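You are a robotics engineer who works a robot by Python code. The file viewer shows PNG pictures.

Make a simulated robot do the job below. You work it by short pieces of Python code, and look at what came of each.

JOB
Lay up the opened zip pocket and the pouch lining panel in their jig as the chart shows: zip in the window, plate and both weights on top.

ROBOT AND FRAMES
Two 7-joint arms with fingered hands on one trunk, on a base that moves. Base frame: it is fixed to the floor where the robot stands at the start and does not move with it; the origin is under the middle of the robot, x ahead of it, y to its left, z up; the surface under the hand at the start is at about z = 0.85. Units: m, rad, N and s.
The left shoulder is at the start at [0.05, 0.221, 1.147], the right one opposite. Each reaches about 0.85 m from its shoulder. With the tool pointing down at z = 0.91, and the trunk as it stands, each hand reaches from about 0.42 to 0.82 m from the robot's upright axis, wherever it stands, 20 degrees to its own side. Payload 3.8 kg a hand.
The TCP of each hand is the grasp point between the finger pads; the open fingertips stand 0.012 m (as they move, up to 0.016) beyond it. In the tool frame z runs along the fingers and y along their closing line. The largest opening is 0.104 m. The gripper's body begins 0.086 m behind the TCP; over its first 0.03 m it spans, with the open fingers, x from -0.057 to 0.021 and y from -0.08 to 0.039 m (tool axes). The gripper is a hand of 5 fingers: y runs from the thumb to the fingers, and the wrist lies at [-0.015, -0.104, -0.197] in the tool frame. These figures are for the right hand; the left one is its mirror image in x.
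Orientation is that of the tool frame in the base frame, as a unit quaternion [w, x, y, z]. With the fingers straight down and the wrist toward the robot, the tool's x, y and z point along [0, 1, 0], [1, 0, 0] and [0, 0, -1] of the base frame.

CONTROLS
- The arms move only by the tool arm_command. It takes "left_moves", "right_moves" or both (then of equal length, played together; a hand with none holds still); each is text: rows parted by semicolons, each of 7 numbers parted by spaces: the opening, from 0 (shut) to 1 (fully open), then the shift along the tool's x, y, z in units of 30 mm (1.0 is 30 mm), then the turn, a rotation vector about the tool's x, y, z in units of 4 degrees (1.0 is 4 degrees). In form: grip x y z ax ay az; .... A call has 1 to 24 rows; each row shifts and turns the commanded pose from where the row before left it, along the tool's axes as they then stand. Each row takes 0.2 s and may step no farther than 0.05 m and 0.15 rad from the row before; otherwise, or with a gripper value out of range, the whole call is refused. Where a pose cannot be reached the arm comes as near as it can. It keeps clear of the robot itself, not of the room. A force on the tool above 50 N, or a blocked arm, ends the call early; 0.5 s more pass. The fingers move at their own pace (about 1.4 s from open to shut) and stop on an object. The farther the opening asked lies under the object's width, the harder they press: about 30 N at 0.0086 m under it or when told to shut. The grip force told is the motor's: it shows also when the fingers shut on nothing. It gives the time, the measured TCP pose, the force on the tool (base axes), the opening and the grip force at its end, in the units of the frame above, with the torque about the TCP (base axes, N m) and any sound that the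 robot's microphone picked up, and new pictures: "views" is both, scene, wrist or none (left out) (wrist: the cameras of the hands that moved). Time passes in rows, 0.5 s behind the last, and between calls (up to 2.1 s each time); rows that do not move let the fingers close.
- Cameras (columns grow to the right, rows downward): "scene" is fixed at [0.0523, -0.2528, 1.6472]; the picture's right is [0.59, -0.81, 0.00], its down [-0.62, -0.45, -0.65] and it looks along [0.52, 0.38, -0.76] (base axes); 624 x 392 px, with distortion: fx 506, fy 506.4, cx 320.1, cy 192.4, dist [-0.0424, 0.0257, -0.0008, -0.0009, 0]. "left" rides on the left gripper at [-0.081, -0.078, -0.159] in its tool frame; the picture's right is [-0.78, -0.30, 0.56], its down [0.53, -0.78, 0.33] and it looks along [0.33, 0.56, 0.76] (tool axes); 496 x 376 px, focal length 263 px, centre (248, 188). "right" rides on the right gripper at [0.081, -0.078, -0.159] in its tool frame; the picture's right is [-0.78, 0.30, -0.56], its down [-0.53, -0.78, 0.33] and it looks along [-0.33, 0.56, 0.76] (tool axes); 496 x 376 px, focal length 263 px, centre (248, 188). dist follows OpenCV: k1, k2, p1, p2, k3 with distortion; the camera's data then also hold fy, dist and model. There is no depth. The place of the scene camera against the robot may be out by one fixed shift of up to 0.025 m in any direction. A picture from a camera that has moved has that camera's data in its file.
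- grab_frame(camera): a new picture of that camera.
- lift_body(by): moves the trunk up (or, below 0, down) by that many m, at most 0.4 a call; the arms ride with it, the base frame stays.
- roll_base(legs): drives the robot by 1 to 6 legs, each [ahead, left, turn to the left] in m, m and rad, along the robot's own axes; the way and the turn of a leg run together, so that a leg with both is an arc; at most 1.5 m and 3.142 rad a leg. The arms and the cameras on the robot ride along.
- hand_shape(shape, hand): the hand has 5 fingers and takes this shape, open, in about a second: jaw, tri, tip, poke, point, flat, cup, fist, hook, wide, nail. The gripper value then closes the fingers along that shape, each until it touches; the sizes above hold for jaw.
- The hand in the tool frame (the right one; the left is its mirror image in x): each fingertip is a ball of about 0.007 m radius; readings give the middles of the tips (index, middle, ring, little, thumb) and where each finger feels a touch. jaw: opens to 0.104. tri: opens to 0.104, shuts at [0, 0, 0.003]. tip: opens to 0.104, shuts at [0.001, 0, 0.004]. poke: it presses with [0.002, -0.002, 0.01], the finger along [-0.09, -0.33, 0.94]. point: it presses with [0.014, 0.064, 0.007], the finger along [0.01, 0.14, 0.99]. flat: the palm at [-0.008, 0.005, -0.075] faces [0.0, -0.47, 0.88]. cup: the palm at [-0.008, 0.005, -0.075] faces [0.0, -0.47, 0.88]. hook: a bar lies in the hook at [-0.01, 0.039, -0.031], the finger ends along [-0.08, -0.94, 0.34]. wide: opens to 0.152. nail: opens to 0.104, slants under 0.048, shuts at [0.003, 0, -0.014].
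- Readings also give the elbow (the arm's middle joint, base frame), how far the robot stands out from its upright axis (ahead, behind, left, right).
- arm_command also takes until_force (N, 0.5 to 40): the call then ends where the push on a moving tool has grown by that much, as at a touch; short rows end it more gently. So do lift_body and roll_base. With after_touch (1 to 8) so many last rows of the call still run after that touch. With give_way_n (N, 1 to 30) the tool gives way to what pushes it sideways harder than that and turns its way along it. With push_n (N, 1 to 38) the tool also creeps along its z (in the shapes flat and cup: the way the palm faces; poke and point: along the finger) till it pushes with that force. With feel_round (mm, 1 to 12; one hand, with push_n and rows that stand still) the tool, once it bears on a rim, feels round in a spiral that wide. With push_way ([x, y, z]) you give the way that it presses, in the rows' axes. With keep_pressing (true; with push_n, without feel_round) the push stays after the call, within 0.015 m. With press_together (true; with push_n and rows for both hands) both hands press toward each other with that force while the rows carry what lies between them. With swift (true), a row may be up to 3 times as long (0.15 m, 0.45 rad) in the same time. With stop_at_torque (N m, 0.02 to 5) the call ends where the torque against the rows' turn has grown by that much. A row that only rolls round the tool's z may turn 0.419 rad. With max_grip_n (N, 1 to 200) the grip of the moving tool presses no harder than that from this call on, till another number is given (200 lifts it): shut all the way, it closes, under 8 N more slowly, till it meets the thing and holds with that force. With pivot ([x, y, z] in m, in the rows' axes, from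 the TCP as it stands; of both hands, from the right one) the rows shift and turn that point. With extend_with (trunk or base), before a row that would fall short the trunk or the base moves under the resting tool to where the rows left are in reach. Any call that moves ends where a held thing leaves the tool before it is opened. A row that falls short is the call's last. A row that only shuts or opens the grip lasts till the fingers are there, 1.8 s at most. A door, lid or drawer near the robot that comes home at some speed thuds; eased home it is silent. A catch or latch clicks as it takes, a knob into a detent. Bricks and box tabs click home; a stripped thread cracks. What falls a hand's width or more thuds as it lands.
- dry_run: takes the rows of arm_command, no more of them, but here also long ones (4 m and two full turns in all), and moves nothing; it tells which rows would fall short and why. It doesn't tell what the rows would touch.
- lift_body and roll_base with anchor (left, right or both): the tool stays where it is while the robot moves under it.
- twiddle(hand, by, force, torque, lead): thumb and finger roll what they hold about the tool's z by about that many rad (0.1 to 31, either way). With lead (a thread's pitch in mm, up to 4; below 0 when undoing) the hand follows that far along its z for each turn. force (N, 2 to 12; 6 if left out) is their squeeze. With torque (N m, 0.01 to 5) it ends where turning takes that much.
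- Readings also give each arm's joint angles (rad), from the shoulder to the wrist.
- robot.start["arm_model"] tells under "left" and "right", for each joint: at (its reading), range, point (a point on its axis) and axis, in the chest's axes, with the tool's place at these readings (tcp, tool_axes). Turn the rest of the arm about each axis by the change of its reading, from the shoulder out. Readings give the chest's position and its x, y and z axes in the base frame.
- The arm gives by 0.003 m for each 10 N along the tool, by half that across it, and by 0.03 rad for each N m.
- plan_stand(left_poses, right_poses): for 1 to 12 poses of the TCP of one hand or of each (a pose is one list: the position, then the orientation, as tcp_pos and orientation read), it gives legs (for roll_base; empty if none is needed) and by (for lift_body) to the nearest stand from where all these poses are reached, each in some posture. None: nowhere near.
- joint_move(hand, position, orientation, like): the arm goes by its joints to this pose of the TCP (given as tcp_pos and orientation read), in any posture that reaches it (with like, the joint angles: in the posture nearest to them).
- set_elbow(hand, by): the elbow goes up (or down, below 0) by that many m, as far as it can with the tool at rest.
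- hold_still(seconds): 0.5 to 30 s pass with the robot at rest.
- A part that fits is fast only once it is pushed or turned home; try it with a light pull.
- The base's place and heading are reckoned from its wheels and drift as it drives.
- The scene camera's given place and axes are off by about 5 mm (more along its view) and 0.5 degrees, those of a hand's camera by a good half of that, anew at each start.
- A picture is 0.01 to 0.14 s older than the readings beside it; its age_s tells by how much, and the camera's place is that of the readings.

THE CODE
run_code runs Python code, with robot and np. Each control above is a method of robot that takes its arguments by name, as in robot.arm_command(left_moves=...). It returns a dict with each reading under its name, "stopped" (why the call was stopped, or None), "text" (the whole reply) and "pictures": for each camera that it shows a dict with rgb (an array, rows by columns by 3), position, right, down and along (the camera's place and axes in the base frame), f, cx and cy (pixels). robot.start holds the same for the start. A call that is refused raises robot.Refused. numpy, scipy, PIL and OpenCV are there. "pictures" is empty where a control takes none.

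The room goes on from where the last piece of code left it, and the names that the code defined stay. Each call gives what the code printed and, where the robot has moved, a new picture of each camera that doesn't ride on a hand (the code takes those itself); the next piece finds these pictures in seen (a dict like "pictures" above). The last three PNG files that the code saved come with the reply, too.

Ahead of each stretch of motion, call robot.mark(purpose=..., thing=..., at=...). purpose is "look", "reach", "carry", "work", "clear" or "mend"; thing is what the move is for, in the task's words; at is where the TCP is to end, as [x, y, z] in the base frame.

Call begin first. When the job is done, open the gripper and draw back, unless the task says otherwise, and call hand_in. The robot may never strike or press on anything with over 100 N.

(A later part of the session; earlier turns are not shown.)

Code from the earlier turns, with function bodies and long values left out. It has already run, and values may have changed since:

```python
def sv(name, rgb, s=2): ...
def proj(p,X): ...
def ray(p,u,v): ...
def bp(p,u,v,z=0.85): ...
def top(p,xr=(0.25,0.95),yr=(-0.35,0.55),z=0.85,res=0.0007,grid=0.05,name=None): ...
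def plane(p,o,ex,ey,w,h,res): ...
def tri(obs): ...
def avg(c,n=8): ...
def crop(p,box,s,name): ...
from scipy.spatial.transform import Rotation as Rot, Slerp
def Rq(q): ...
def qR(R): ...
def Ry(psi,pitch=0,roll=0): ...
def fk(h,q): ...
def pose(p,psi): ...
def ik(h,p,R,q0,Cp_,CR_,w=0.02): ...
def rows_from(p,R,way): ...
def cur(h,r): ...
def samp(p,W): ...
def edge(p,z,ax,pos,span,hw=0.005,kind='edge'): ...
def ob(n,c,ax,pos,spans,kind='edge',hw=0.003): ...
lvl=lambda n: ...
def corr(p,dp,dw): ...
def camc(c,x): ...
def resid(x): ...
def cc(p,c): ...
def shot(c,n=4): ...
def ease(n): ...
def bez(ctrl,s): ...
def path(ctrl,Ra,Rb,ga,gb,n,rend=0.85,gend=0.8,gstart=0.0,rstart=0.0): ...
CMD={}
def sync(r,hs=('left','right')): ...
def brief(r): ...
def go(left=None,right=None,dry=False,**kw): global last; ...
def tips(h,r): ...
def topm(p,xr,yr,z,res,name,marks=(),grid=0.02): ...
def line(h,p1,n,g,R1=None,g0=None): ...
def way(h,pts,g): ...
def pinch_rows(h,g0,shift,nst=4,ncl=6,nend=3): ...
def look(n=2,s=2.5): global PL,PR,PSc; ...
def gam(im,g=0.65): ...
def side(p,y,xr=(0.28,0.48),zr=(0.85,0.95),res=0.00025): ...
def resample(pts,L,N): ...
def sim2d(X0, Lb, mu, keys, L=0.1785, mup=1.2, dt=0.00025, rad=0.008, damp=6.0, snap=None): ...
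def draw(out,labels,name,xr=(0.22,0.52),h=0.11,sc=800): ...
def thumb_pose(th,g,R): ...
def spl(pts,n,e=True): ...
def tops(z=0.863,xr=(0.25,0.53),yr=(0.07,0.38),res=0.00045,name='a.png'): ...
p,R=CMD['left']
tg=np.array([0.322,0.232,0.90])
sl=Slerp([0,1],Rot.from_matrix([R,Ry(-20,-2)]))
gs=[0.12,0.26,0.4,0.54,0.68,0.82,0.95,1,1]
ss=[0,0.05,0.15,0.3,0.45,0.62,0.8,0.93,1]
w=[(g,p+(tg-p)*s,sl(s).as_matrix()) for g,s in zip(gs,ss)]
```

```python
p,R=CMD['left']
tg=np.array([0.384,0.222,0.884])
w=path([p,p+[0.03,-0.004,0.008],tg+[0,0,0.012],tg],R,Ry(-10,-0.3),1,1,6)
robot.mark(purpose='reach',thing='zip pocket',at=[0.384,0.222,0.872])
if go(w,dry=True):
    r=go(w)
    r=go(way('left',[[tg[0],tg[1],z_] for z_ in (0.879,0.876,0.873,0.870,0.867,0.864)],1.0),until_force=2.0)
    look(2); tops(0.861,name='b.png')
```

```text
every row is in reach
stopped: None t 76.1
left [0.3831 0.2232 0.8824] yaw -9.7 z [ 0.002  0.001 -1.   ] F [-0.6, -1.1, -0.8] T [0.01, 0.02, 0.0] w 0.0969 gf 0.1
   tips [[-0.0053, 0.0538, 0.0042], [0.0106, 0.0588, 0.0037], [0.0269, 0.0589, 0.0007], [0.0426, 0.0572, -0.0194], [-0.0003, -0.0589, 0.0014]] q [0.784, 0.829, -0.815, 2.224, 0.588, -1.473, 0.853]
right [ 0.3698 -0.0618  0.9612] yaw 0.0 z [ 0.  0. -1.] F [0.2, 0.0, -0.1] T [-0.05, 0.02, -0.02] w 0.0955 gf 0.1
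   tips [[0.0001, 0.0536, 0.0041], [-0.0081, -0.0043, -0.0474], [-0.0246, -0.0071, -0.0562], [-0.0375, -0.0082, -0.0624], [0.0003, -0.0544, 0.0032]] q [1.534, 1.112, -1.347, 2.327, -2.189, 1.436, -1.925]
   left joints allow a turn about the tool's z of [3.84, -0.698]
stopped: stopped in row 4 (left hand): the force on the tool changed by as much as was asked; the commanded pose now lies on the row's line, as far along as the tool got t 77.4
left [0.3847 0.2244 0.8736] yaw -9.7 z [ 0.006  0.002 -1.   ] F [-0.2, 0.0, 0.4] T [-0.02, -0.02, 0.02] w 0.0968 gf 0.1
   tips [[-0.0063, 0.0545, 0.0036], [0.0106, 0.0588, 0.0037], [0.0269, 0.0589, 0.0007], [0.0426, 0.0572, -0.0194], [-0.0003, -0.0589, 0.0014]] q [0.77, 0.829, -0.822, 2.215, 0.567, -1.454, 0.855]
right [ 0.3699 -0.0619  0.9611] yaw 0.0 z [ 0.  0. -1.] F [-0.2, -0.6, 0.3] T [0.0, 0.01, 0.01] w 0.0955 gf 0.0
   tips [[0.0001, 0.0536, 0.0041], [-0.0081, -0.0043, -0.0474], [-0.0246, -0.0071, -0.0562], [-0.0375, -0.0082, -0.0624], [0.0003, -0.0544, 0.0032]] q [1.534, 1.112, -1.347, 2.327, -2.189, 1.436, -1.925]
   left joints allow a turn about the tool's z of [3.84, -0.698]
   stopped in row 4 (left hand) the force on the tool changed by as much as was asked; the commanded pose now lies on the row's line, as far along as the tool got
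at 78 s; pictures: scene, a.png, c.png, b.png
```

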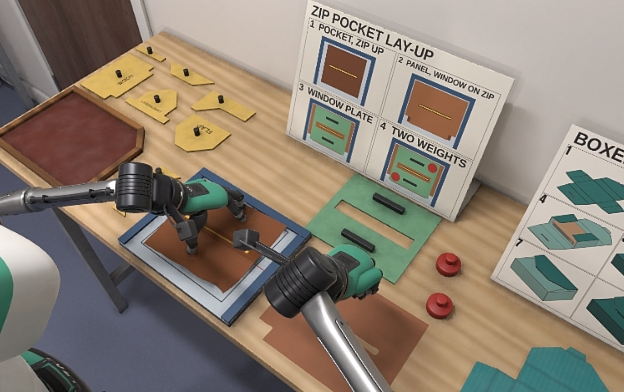

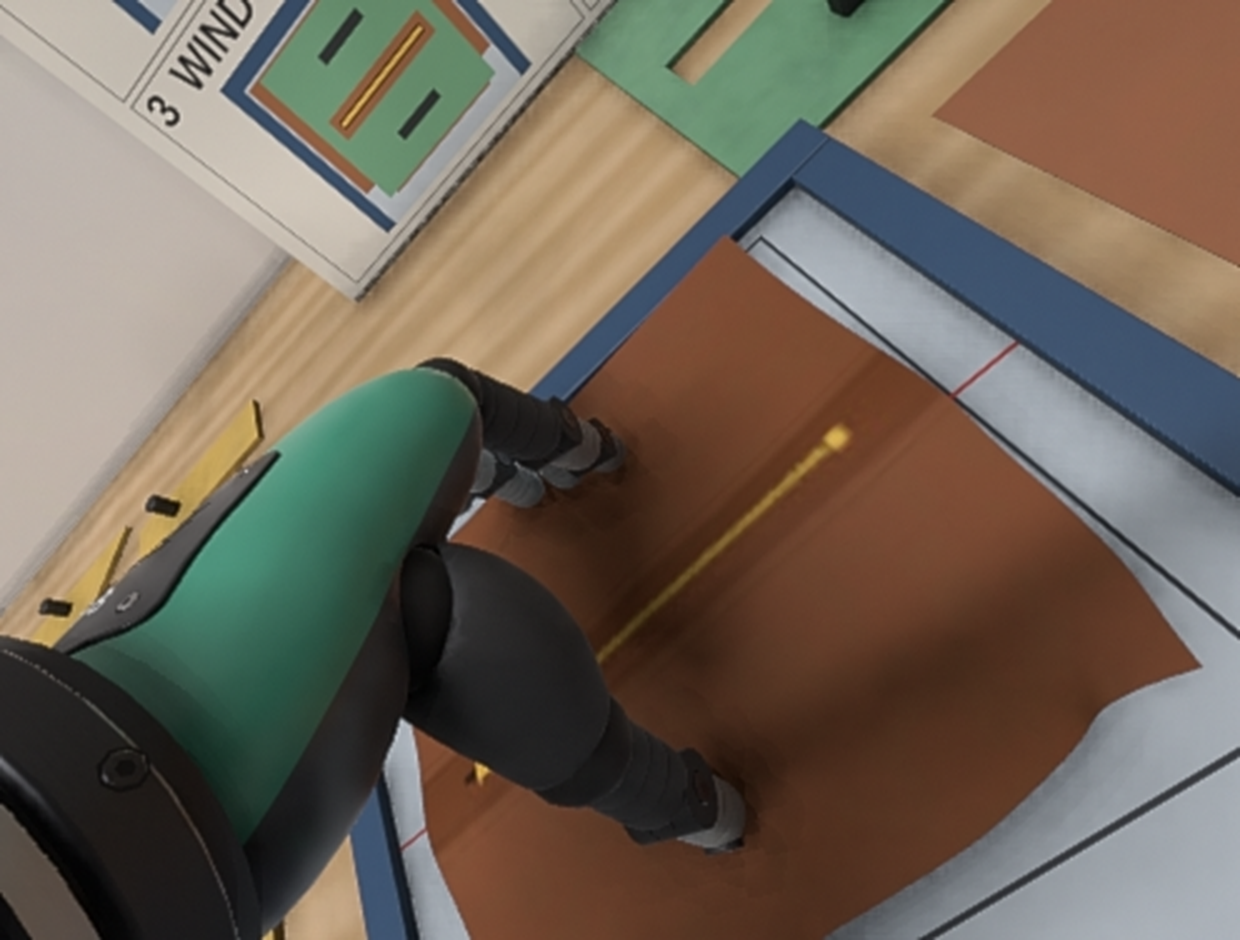

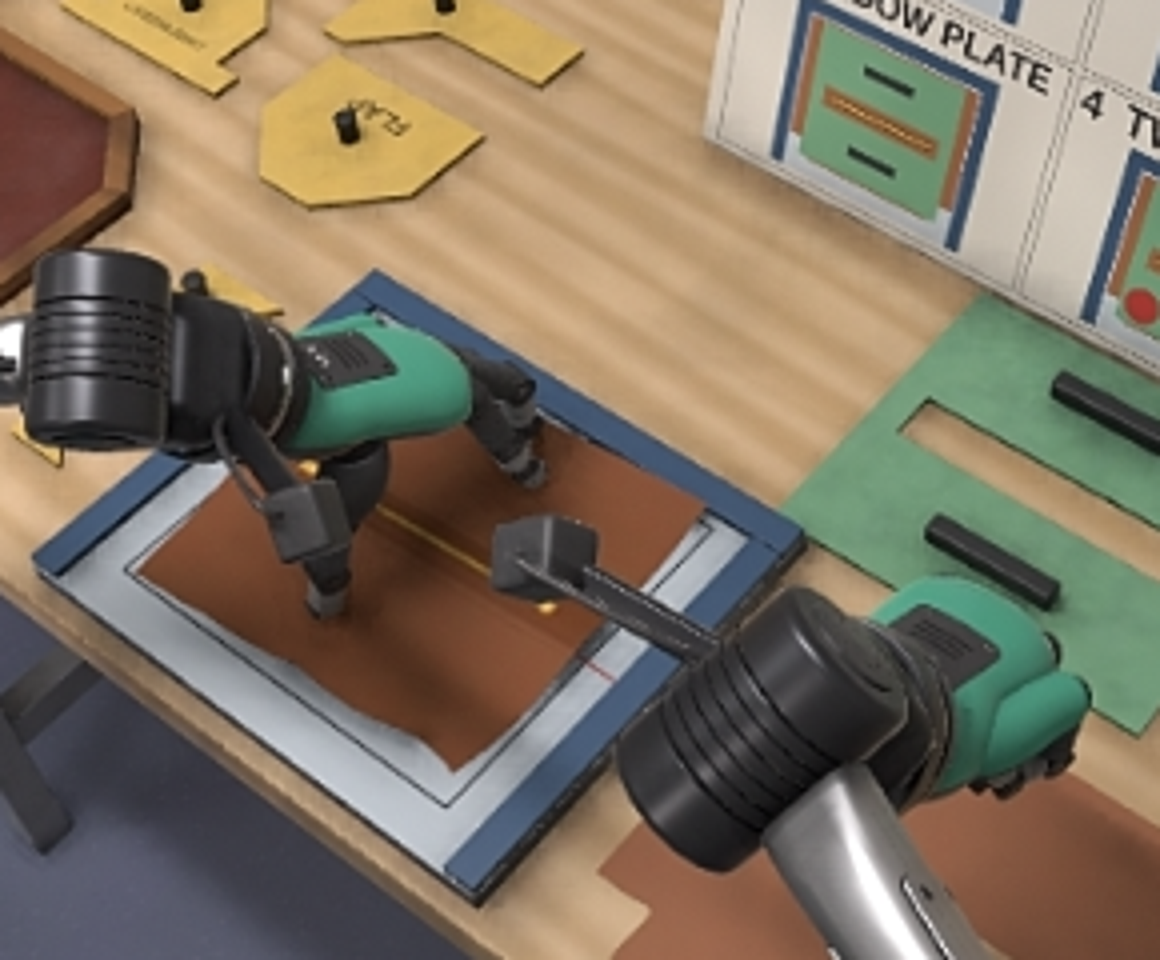

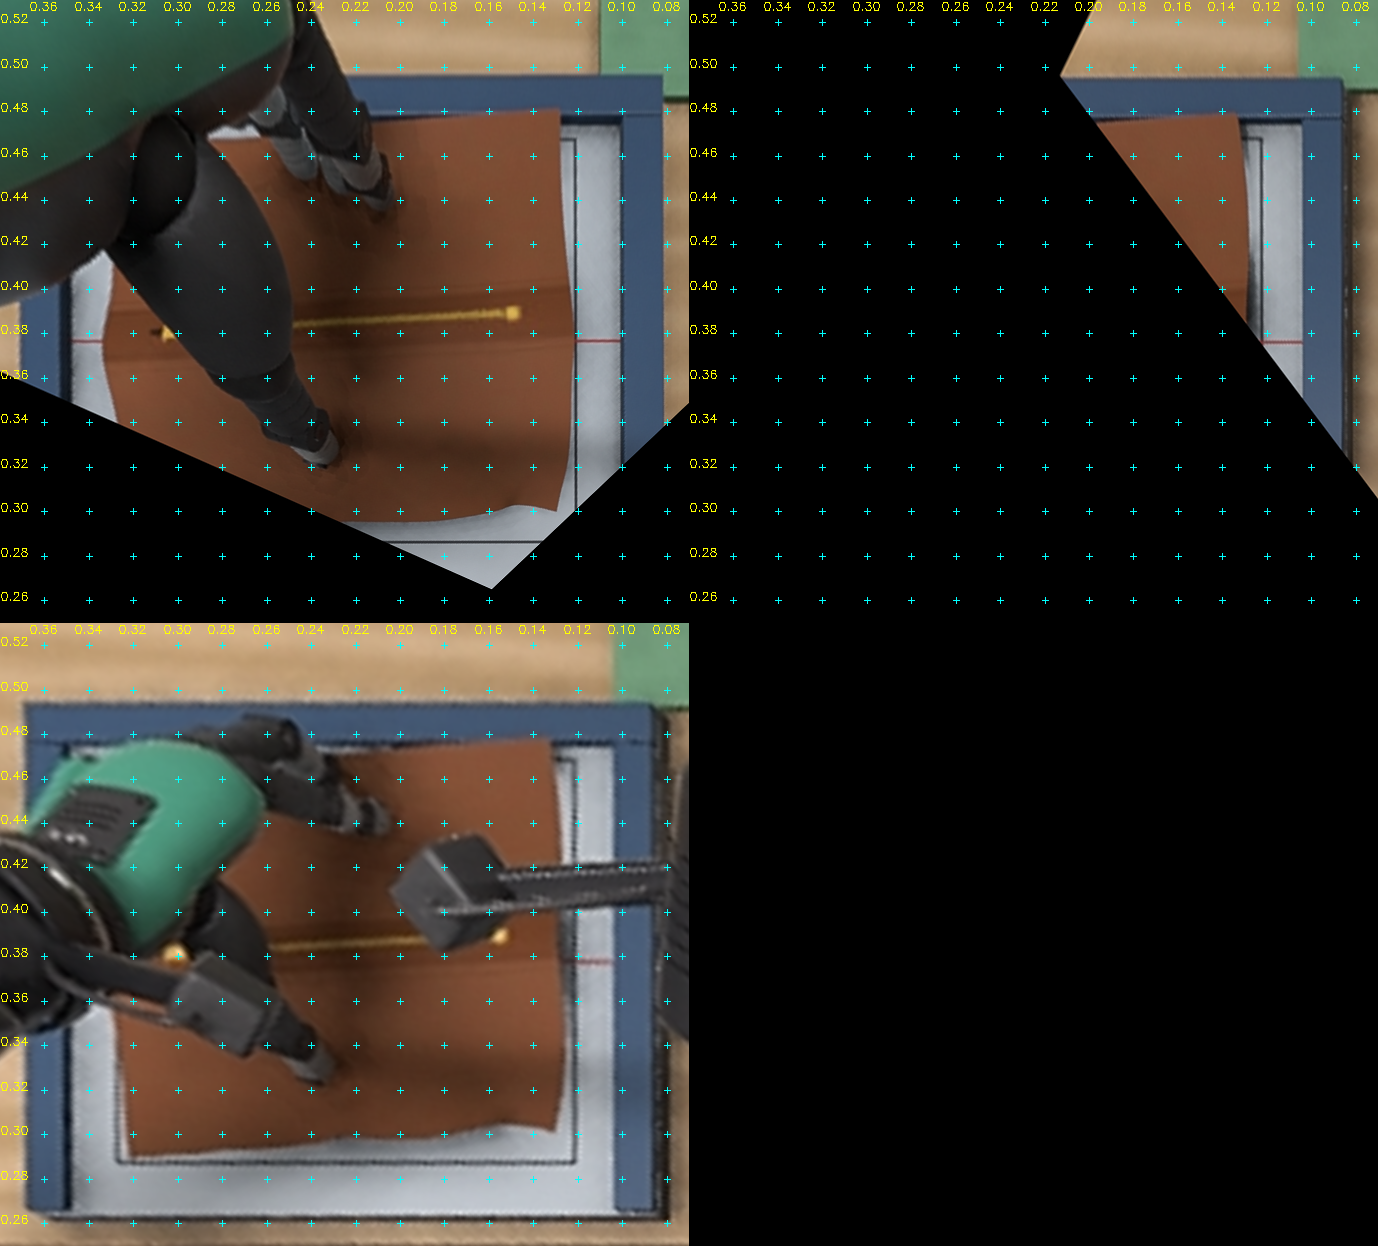

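```python
def slide(h,d,dyaw,n=5,g=1.0,nst=3,about=None):
    p,R=CMD[h]; c=p if about is None else np.array([about[0],about[1],p[2]]); w=[(g,p,R)]*nst
    for k in range(1,n+1):
        Rz=Rot.from_euler('z',dyaw*k/n,degrees=True).as_matrix()
        w.append((g,c+Rz@(p-c)+np.array([d[0],d[1],0])*k/n,Rz@R))
    return w+[w[-1]]
robot.mark(purpose='work',thing='zip pocket',at=[0.379,0.2244,0.872])
r=go(slide('left',(-0.0062,-0.0003),-3.3),push_n=3)
look(2); tops(0.861,name='b.png')
```

```text
stopped: None t 80.0
left [0.3786 0.2224 0.8717] yaw -13.1 z [ 0.009  0.007 -1.   ] F [1.4, 1.1, 3.8] T [0.01, -0.2, 0.06] w 0.0959 gf 0.1
   tips [[-0.0058, 0.0594, 0.0033], [0.0099, 0.0606, 0.003], [0.0269, 0.0589, 0.0007], [0.0426, 0.0572, -0.0194], [0.0007, -0.06, 0.0015]] q [0.757, 0.855, -0.819, 2.234, 0.592, -1.415, 0.81]
right [ 0.3699 -0.0619  0.9612] yaw 0.0 z [ 0.  0. -1.] F [0.1, 0.2, 0.0] T [-0.02, 0.01, -0.01] w 0.0955 gf 0.1
   tips [[0.0001, 0.0536, 0.0041], [-0.0081, -0.0043, -0.0474], [-0.0246, -0.0071, -0.0562], [-0.0375, -0.0082, -0.0624], [0.0003, -0.0544, 0.0032]] q [1.534, 1.112, -1.347, 2.327, -2.189, 1.436, -1.925]
   left joints allow a turn about the tool's z of [3.84, -1.92]
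at 80 s; pictures: scene, a.png, c.png, b.png
```

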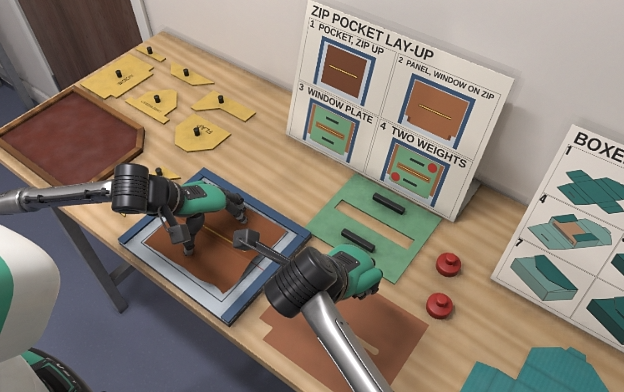

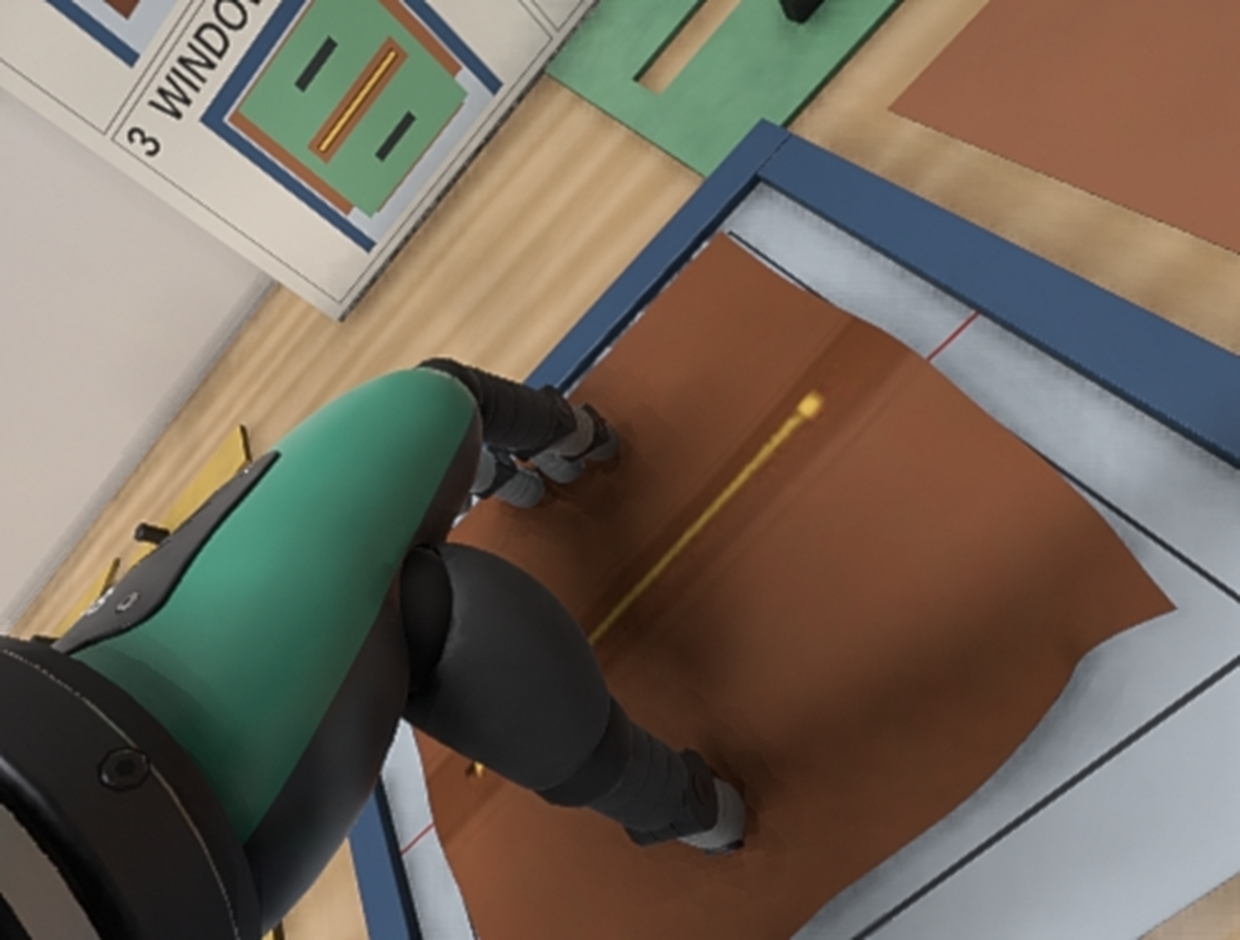

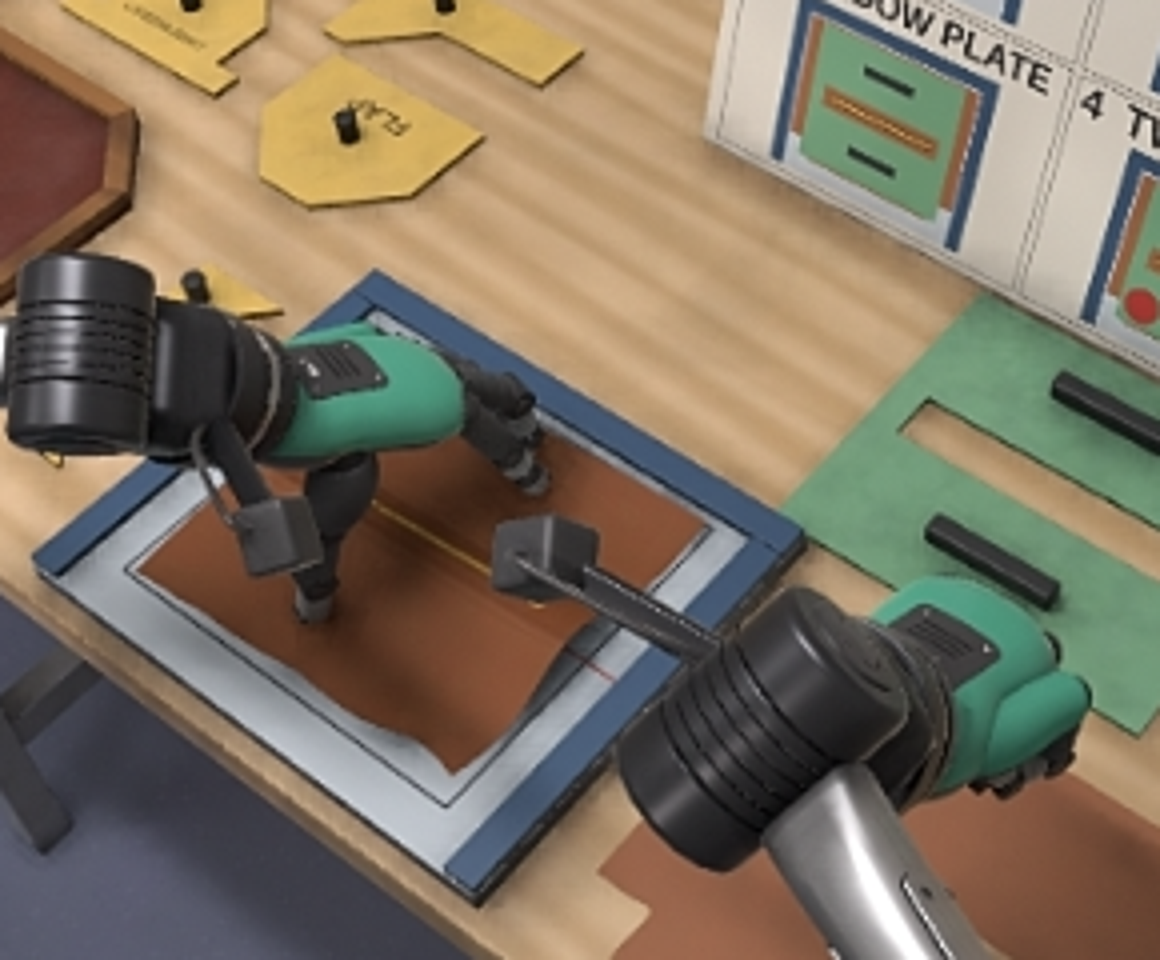

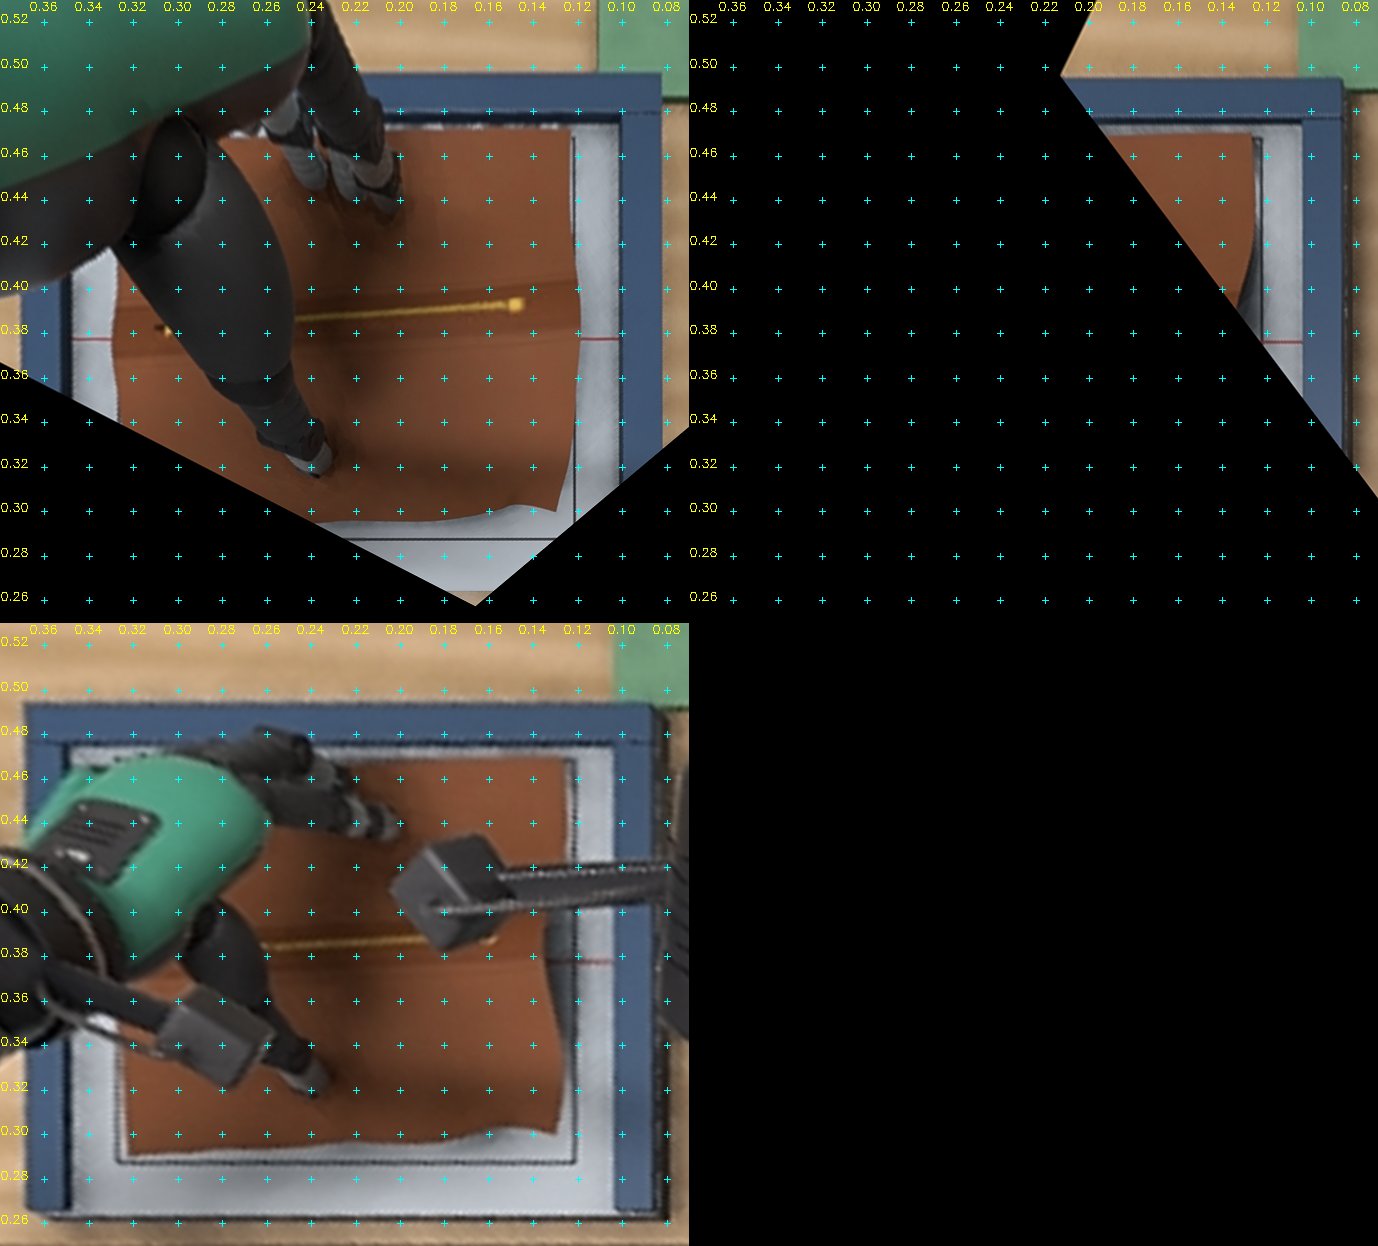

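```python
p,R=CMD['left']
th=p+R@np.array([0,-0.0595,0.003])
R2=R@Rot.from_euler('x',-2.5,degrees=True).as_matrix()
w=[thumb_pose(th,1.0,R2)]*3+[thumb_pose(th+np.array([-0.006,-0.0005,0])*k/4,1.0,R2) for k in range(1,5)]
w+=[w[-1]]
robot.mark(purpose='work',thing='zip pocket',at=list(w[-1][1]))
r=go(w,push_n=2.5)
look(2); tops(0.861,name='b.png')
```

```text
stopped: None t 82.2
left [0.3717 0.2213 0.8733] yaw -13.2 z [ 0.035 -0.005 -0.999] F [0.0, 1.2, 2.9] T [0.05, 0.16, -0.04] w 0.0929 gf 0.0
   tips [[-0.0058, 0.0594, 0.0033], [0.0111, 0.0586, 0.004], [0.0269, 0.0589, 0.0007], [0.0426, 0.0572, -0.0194], [0.0004, -0.0576, 0.0016]] q [0.728, 0.88, -0.815, 2.276, 0.559, -1.393, 0.833]
right [ 0.3696 -0.0618  0.9614] yaw 0.0 z [ 0.001 -0.001 -1.   ] F [-0.9, 1.4, 0.0] T [-0.04, 0.02, -0.02] w 0.0955 gf 0.0
   tips [[0.0001, 0.0536, 0.0041], [-0.0081, -0.0043, -0.0474], [-0.0246, -0.0071, -0.0562], [-0.0375, -0.0082, -0.0624], [0.0003, -0.0544, 0.0032]] q [1.534, 1.112, -1.347, 2.327, -2.189, 1.436, -1.925]
   left joints allow a turn about the tool's z of [3.84, -0.873]
at 82 s; pictures: scene, a.png, c.png, b.png
```

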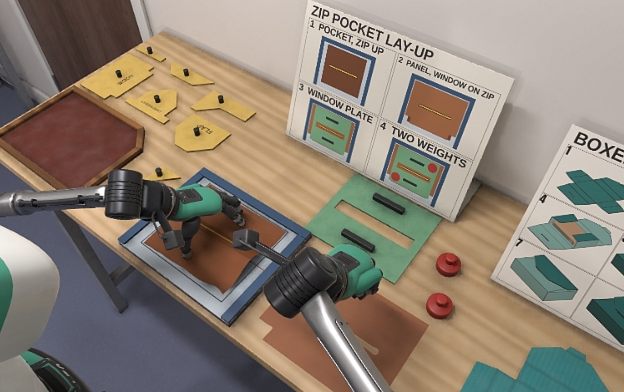

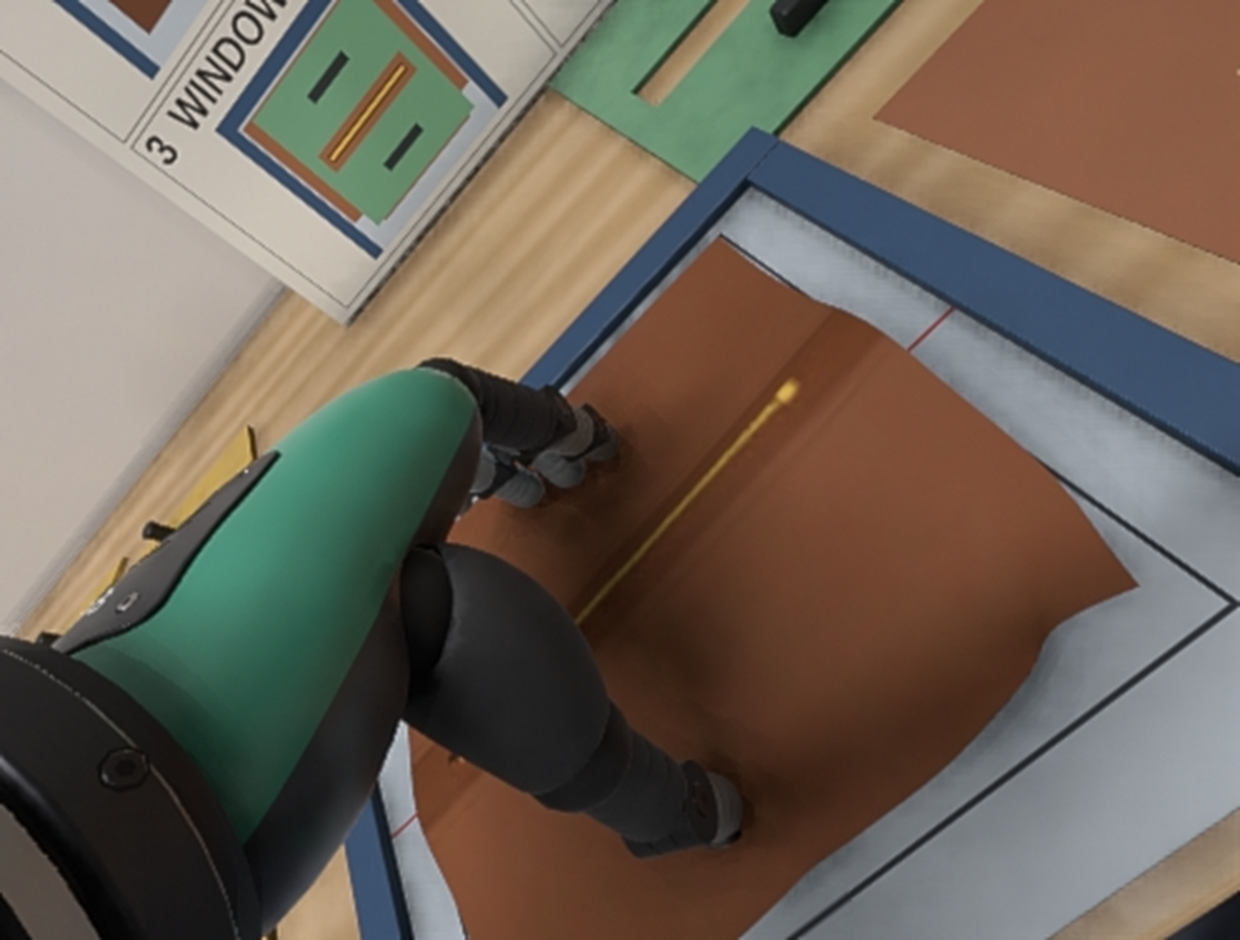

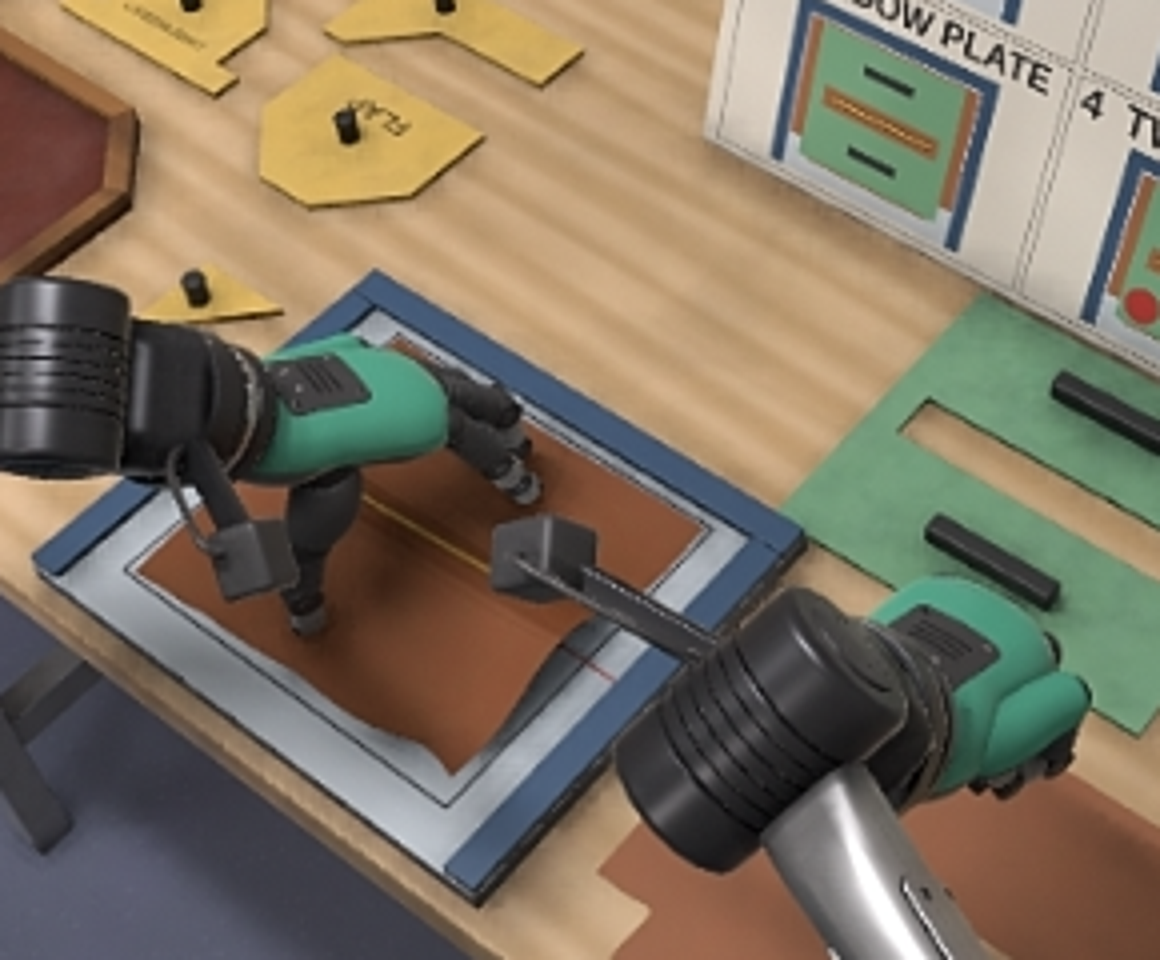

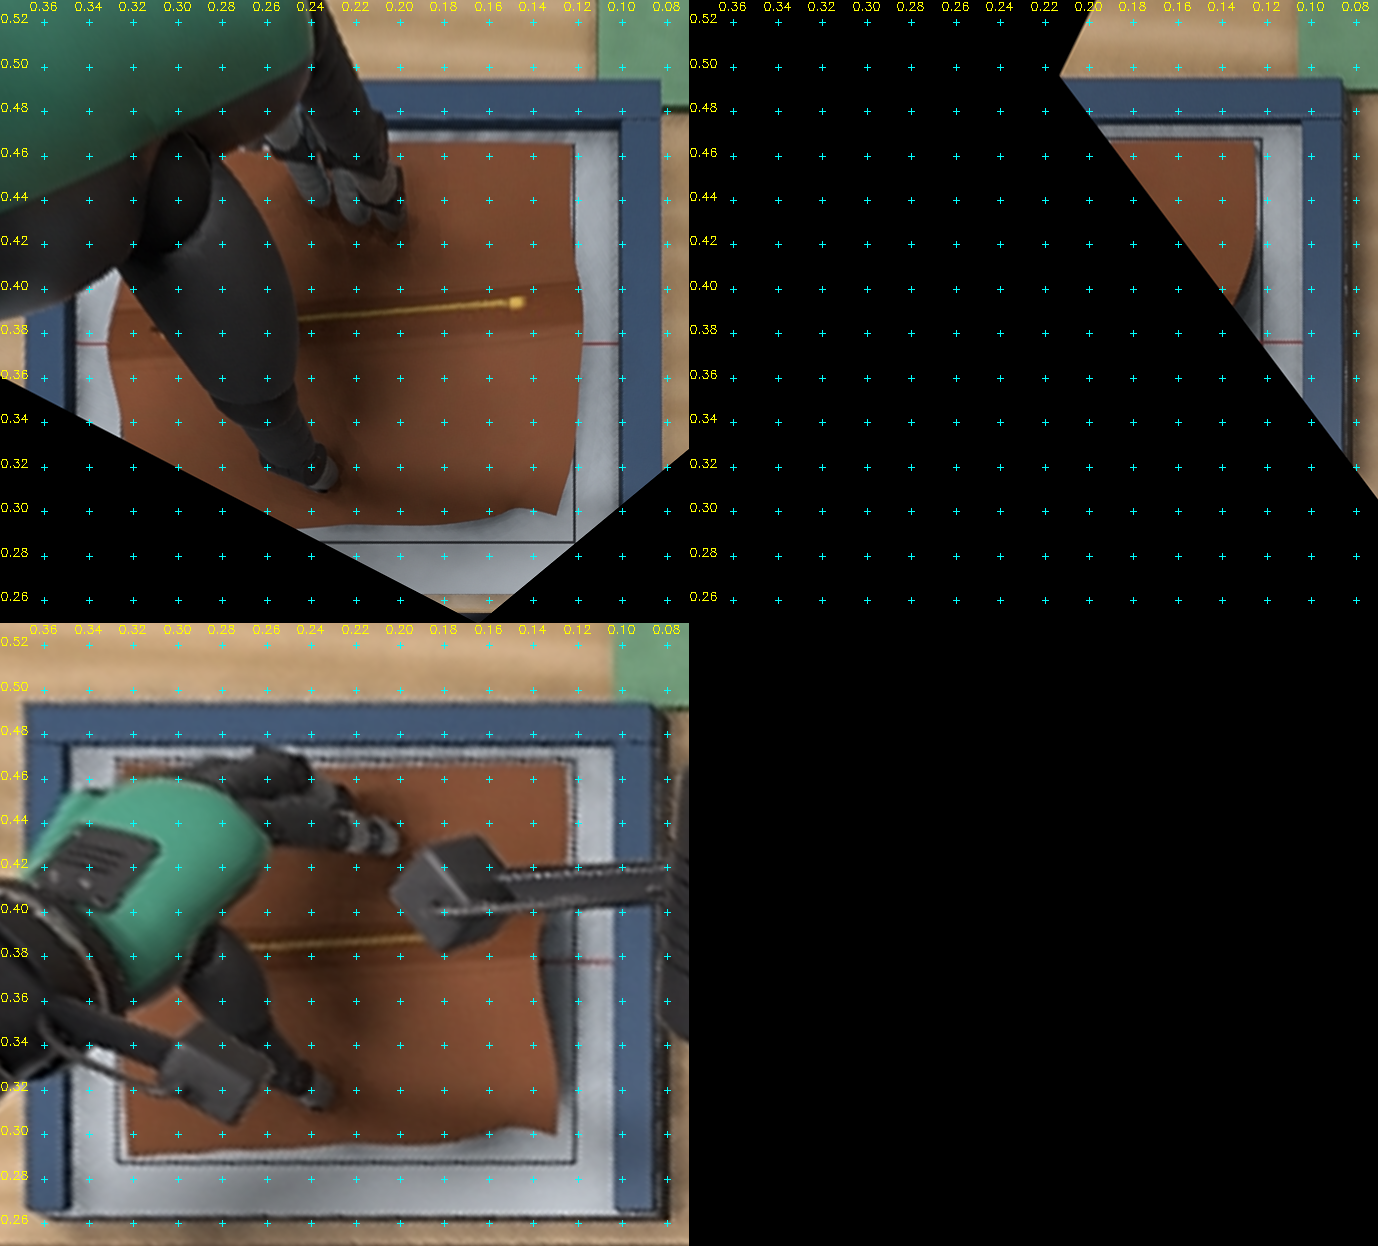

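```python
def index_pose(h,pt,R,g=1.0):
    sx=-0.006 if h=='left' else 0.006
    return (g,np.array(pt)-R@np.array([sx,0.007+0.052*g,0.0035]),R)
p,R=CMD['left']
R2=Ry(-70,4)
tg=index_pose('left',(0.309,0.139,0.882),R2)[1]
w=path([p,p+[0,0,0.035],tg+[0,0,0.025],tg],R,R2,1,1,12,rstart=0.08,rend=0.92)
w2=w+[(1,tg+[-0.012,-0.006,-0.012],R2)]
robot.mark(purpose='mend',thing='zip pocket',at=list(tg-[0,0,0.012]))
if go(w2,dry=True):
    r=go(w)
    r=go(way('left',[tg-[0,0,d] for d in (0.005,0.009,0.012,0.015,0.018)],1.0),until_force=2.0)
    look(2); tops(0.861,name='b.png')
```

```text
every row is in reach
stopped: None t 85.3
left [0.2939 0.1946 0.8882] yaw -69.8 z [-0.012  0.069 -0.998] F [-0.3, -0.3, -0.8] T [0.01, -0.04, -0.01] w 0.1023 gf 0.1
   tips [[-0.0058, 0.0594, 0.0033], [0.0111, 0.0586, 0.004], [0.0269, 0.0589, 0.0007], [0.0426, 0.0572, -0.0194], [-0.0003, -0.0586, 0.0019]] q [0.803, 0.979, -0.794, 2.281, 1.274, -1.26, -0.166]
right [ 0.3698 -0.0618  0.9612] yaw 0.0 z [ 0.  0. -1.] F [-0.5, 0.1, -1.1] T [-0.04, -0.03, -0.03] w 0.0955 gf 0.0
   tips [[0.0001, 0.0536, 0.0041], [-0.0081, -0.0043, -0.0474], [-0.0246, -0.0071, -0.0562], [-0.0375, -0.0082, -0.0624], [0.0003, -0.0544, 0.0032]] q [1.534, 1.112, -1.347, 2.327, -2.189, 1.436, -1.925]
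   left joints allow a turn about the tool's z of [3.316, -1.396]
stopped: stopped in row 4 (left hand): the force on the tool changed by as much as was asked; the commanded pose now lies on the row's line, as far along as the tool got t 86.6
left [0.2946 0.1952 0.8788] yaw -69.8 z [-0.011  0.063 -0.998] F [-0.6, 0.1, 0.8] T [-0.03, 0.0, 0.0] w 0.1023 gf 0.0
   tips [[-0.0058, 0.0594, 0.0033], [0.0111, 0.0586, 0.004], [0.0269, 0.0589, 0.0007], [0.0426, 0.0572, -0.0194], [-0.0003, -0.0586, 0.0019]] q [0.785, 0.979, -0.805, 2.271, 1.255, -1.239, -0.176]
right [ 0.3699 -0.0619  0.961 ] yaw 0.0 z [ 0.  0. -1.] F [0.3, -0.1, 0.0] T [0.0, -0.02, 0.02] w 0.0955 gf 0.0
   tips [[0.0001, 0.0536, 0.0041], [-0.0081, -0.0043, -0.0474], [-0.0246, -0.0071, -0.0562], [-0.0375, -0.0082, -0.0624], [0.0003, -0.0544, 0.0032]] q [1.534, 1.112, -1.347, 2.327, -2.189, 1.436, -1.925]
   left joints allow a turn about the tool's z of [3.142, -1.396]
   stopped in row 4 (left hand) the force on the tool changed by as much as was asked; the commanded pose now lies on the row's line, as far along as the tool got
at 87 s; pictures: scene, a.png, c.png, b.png
```

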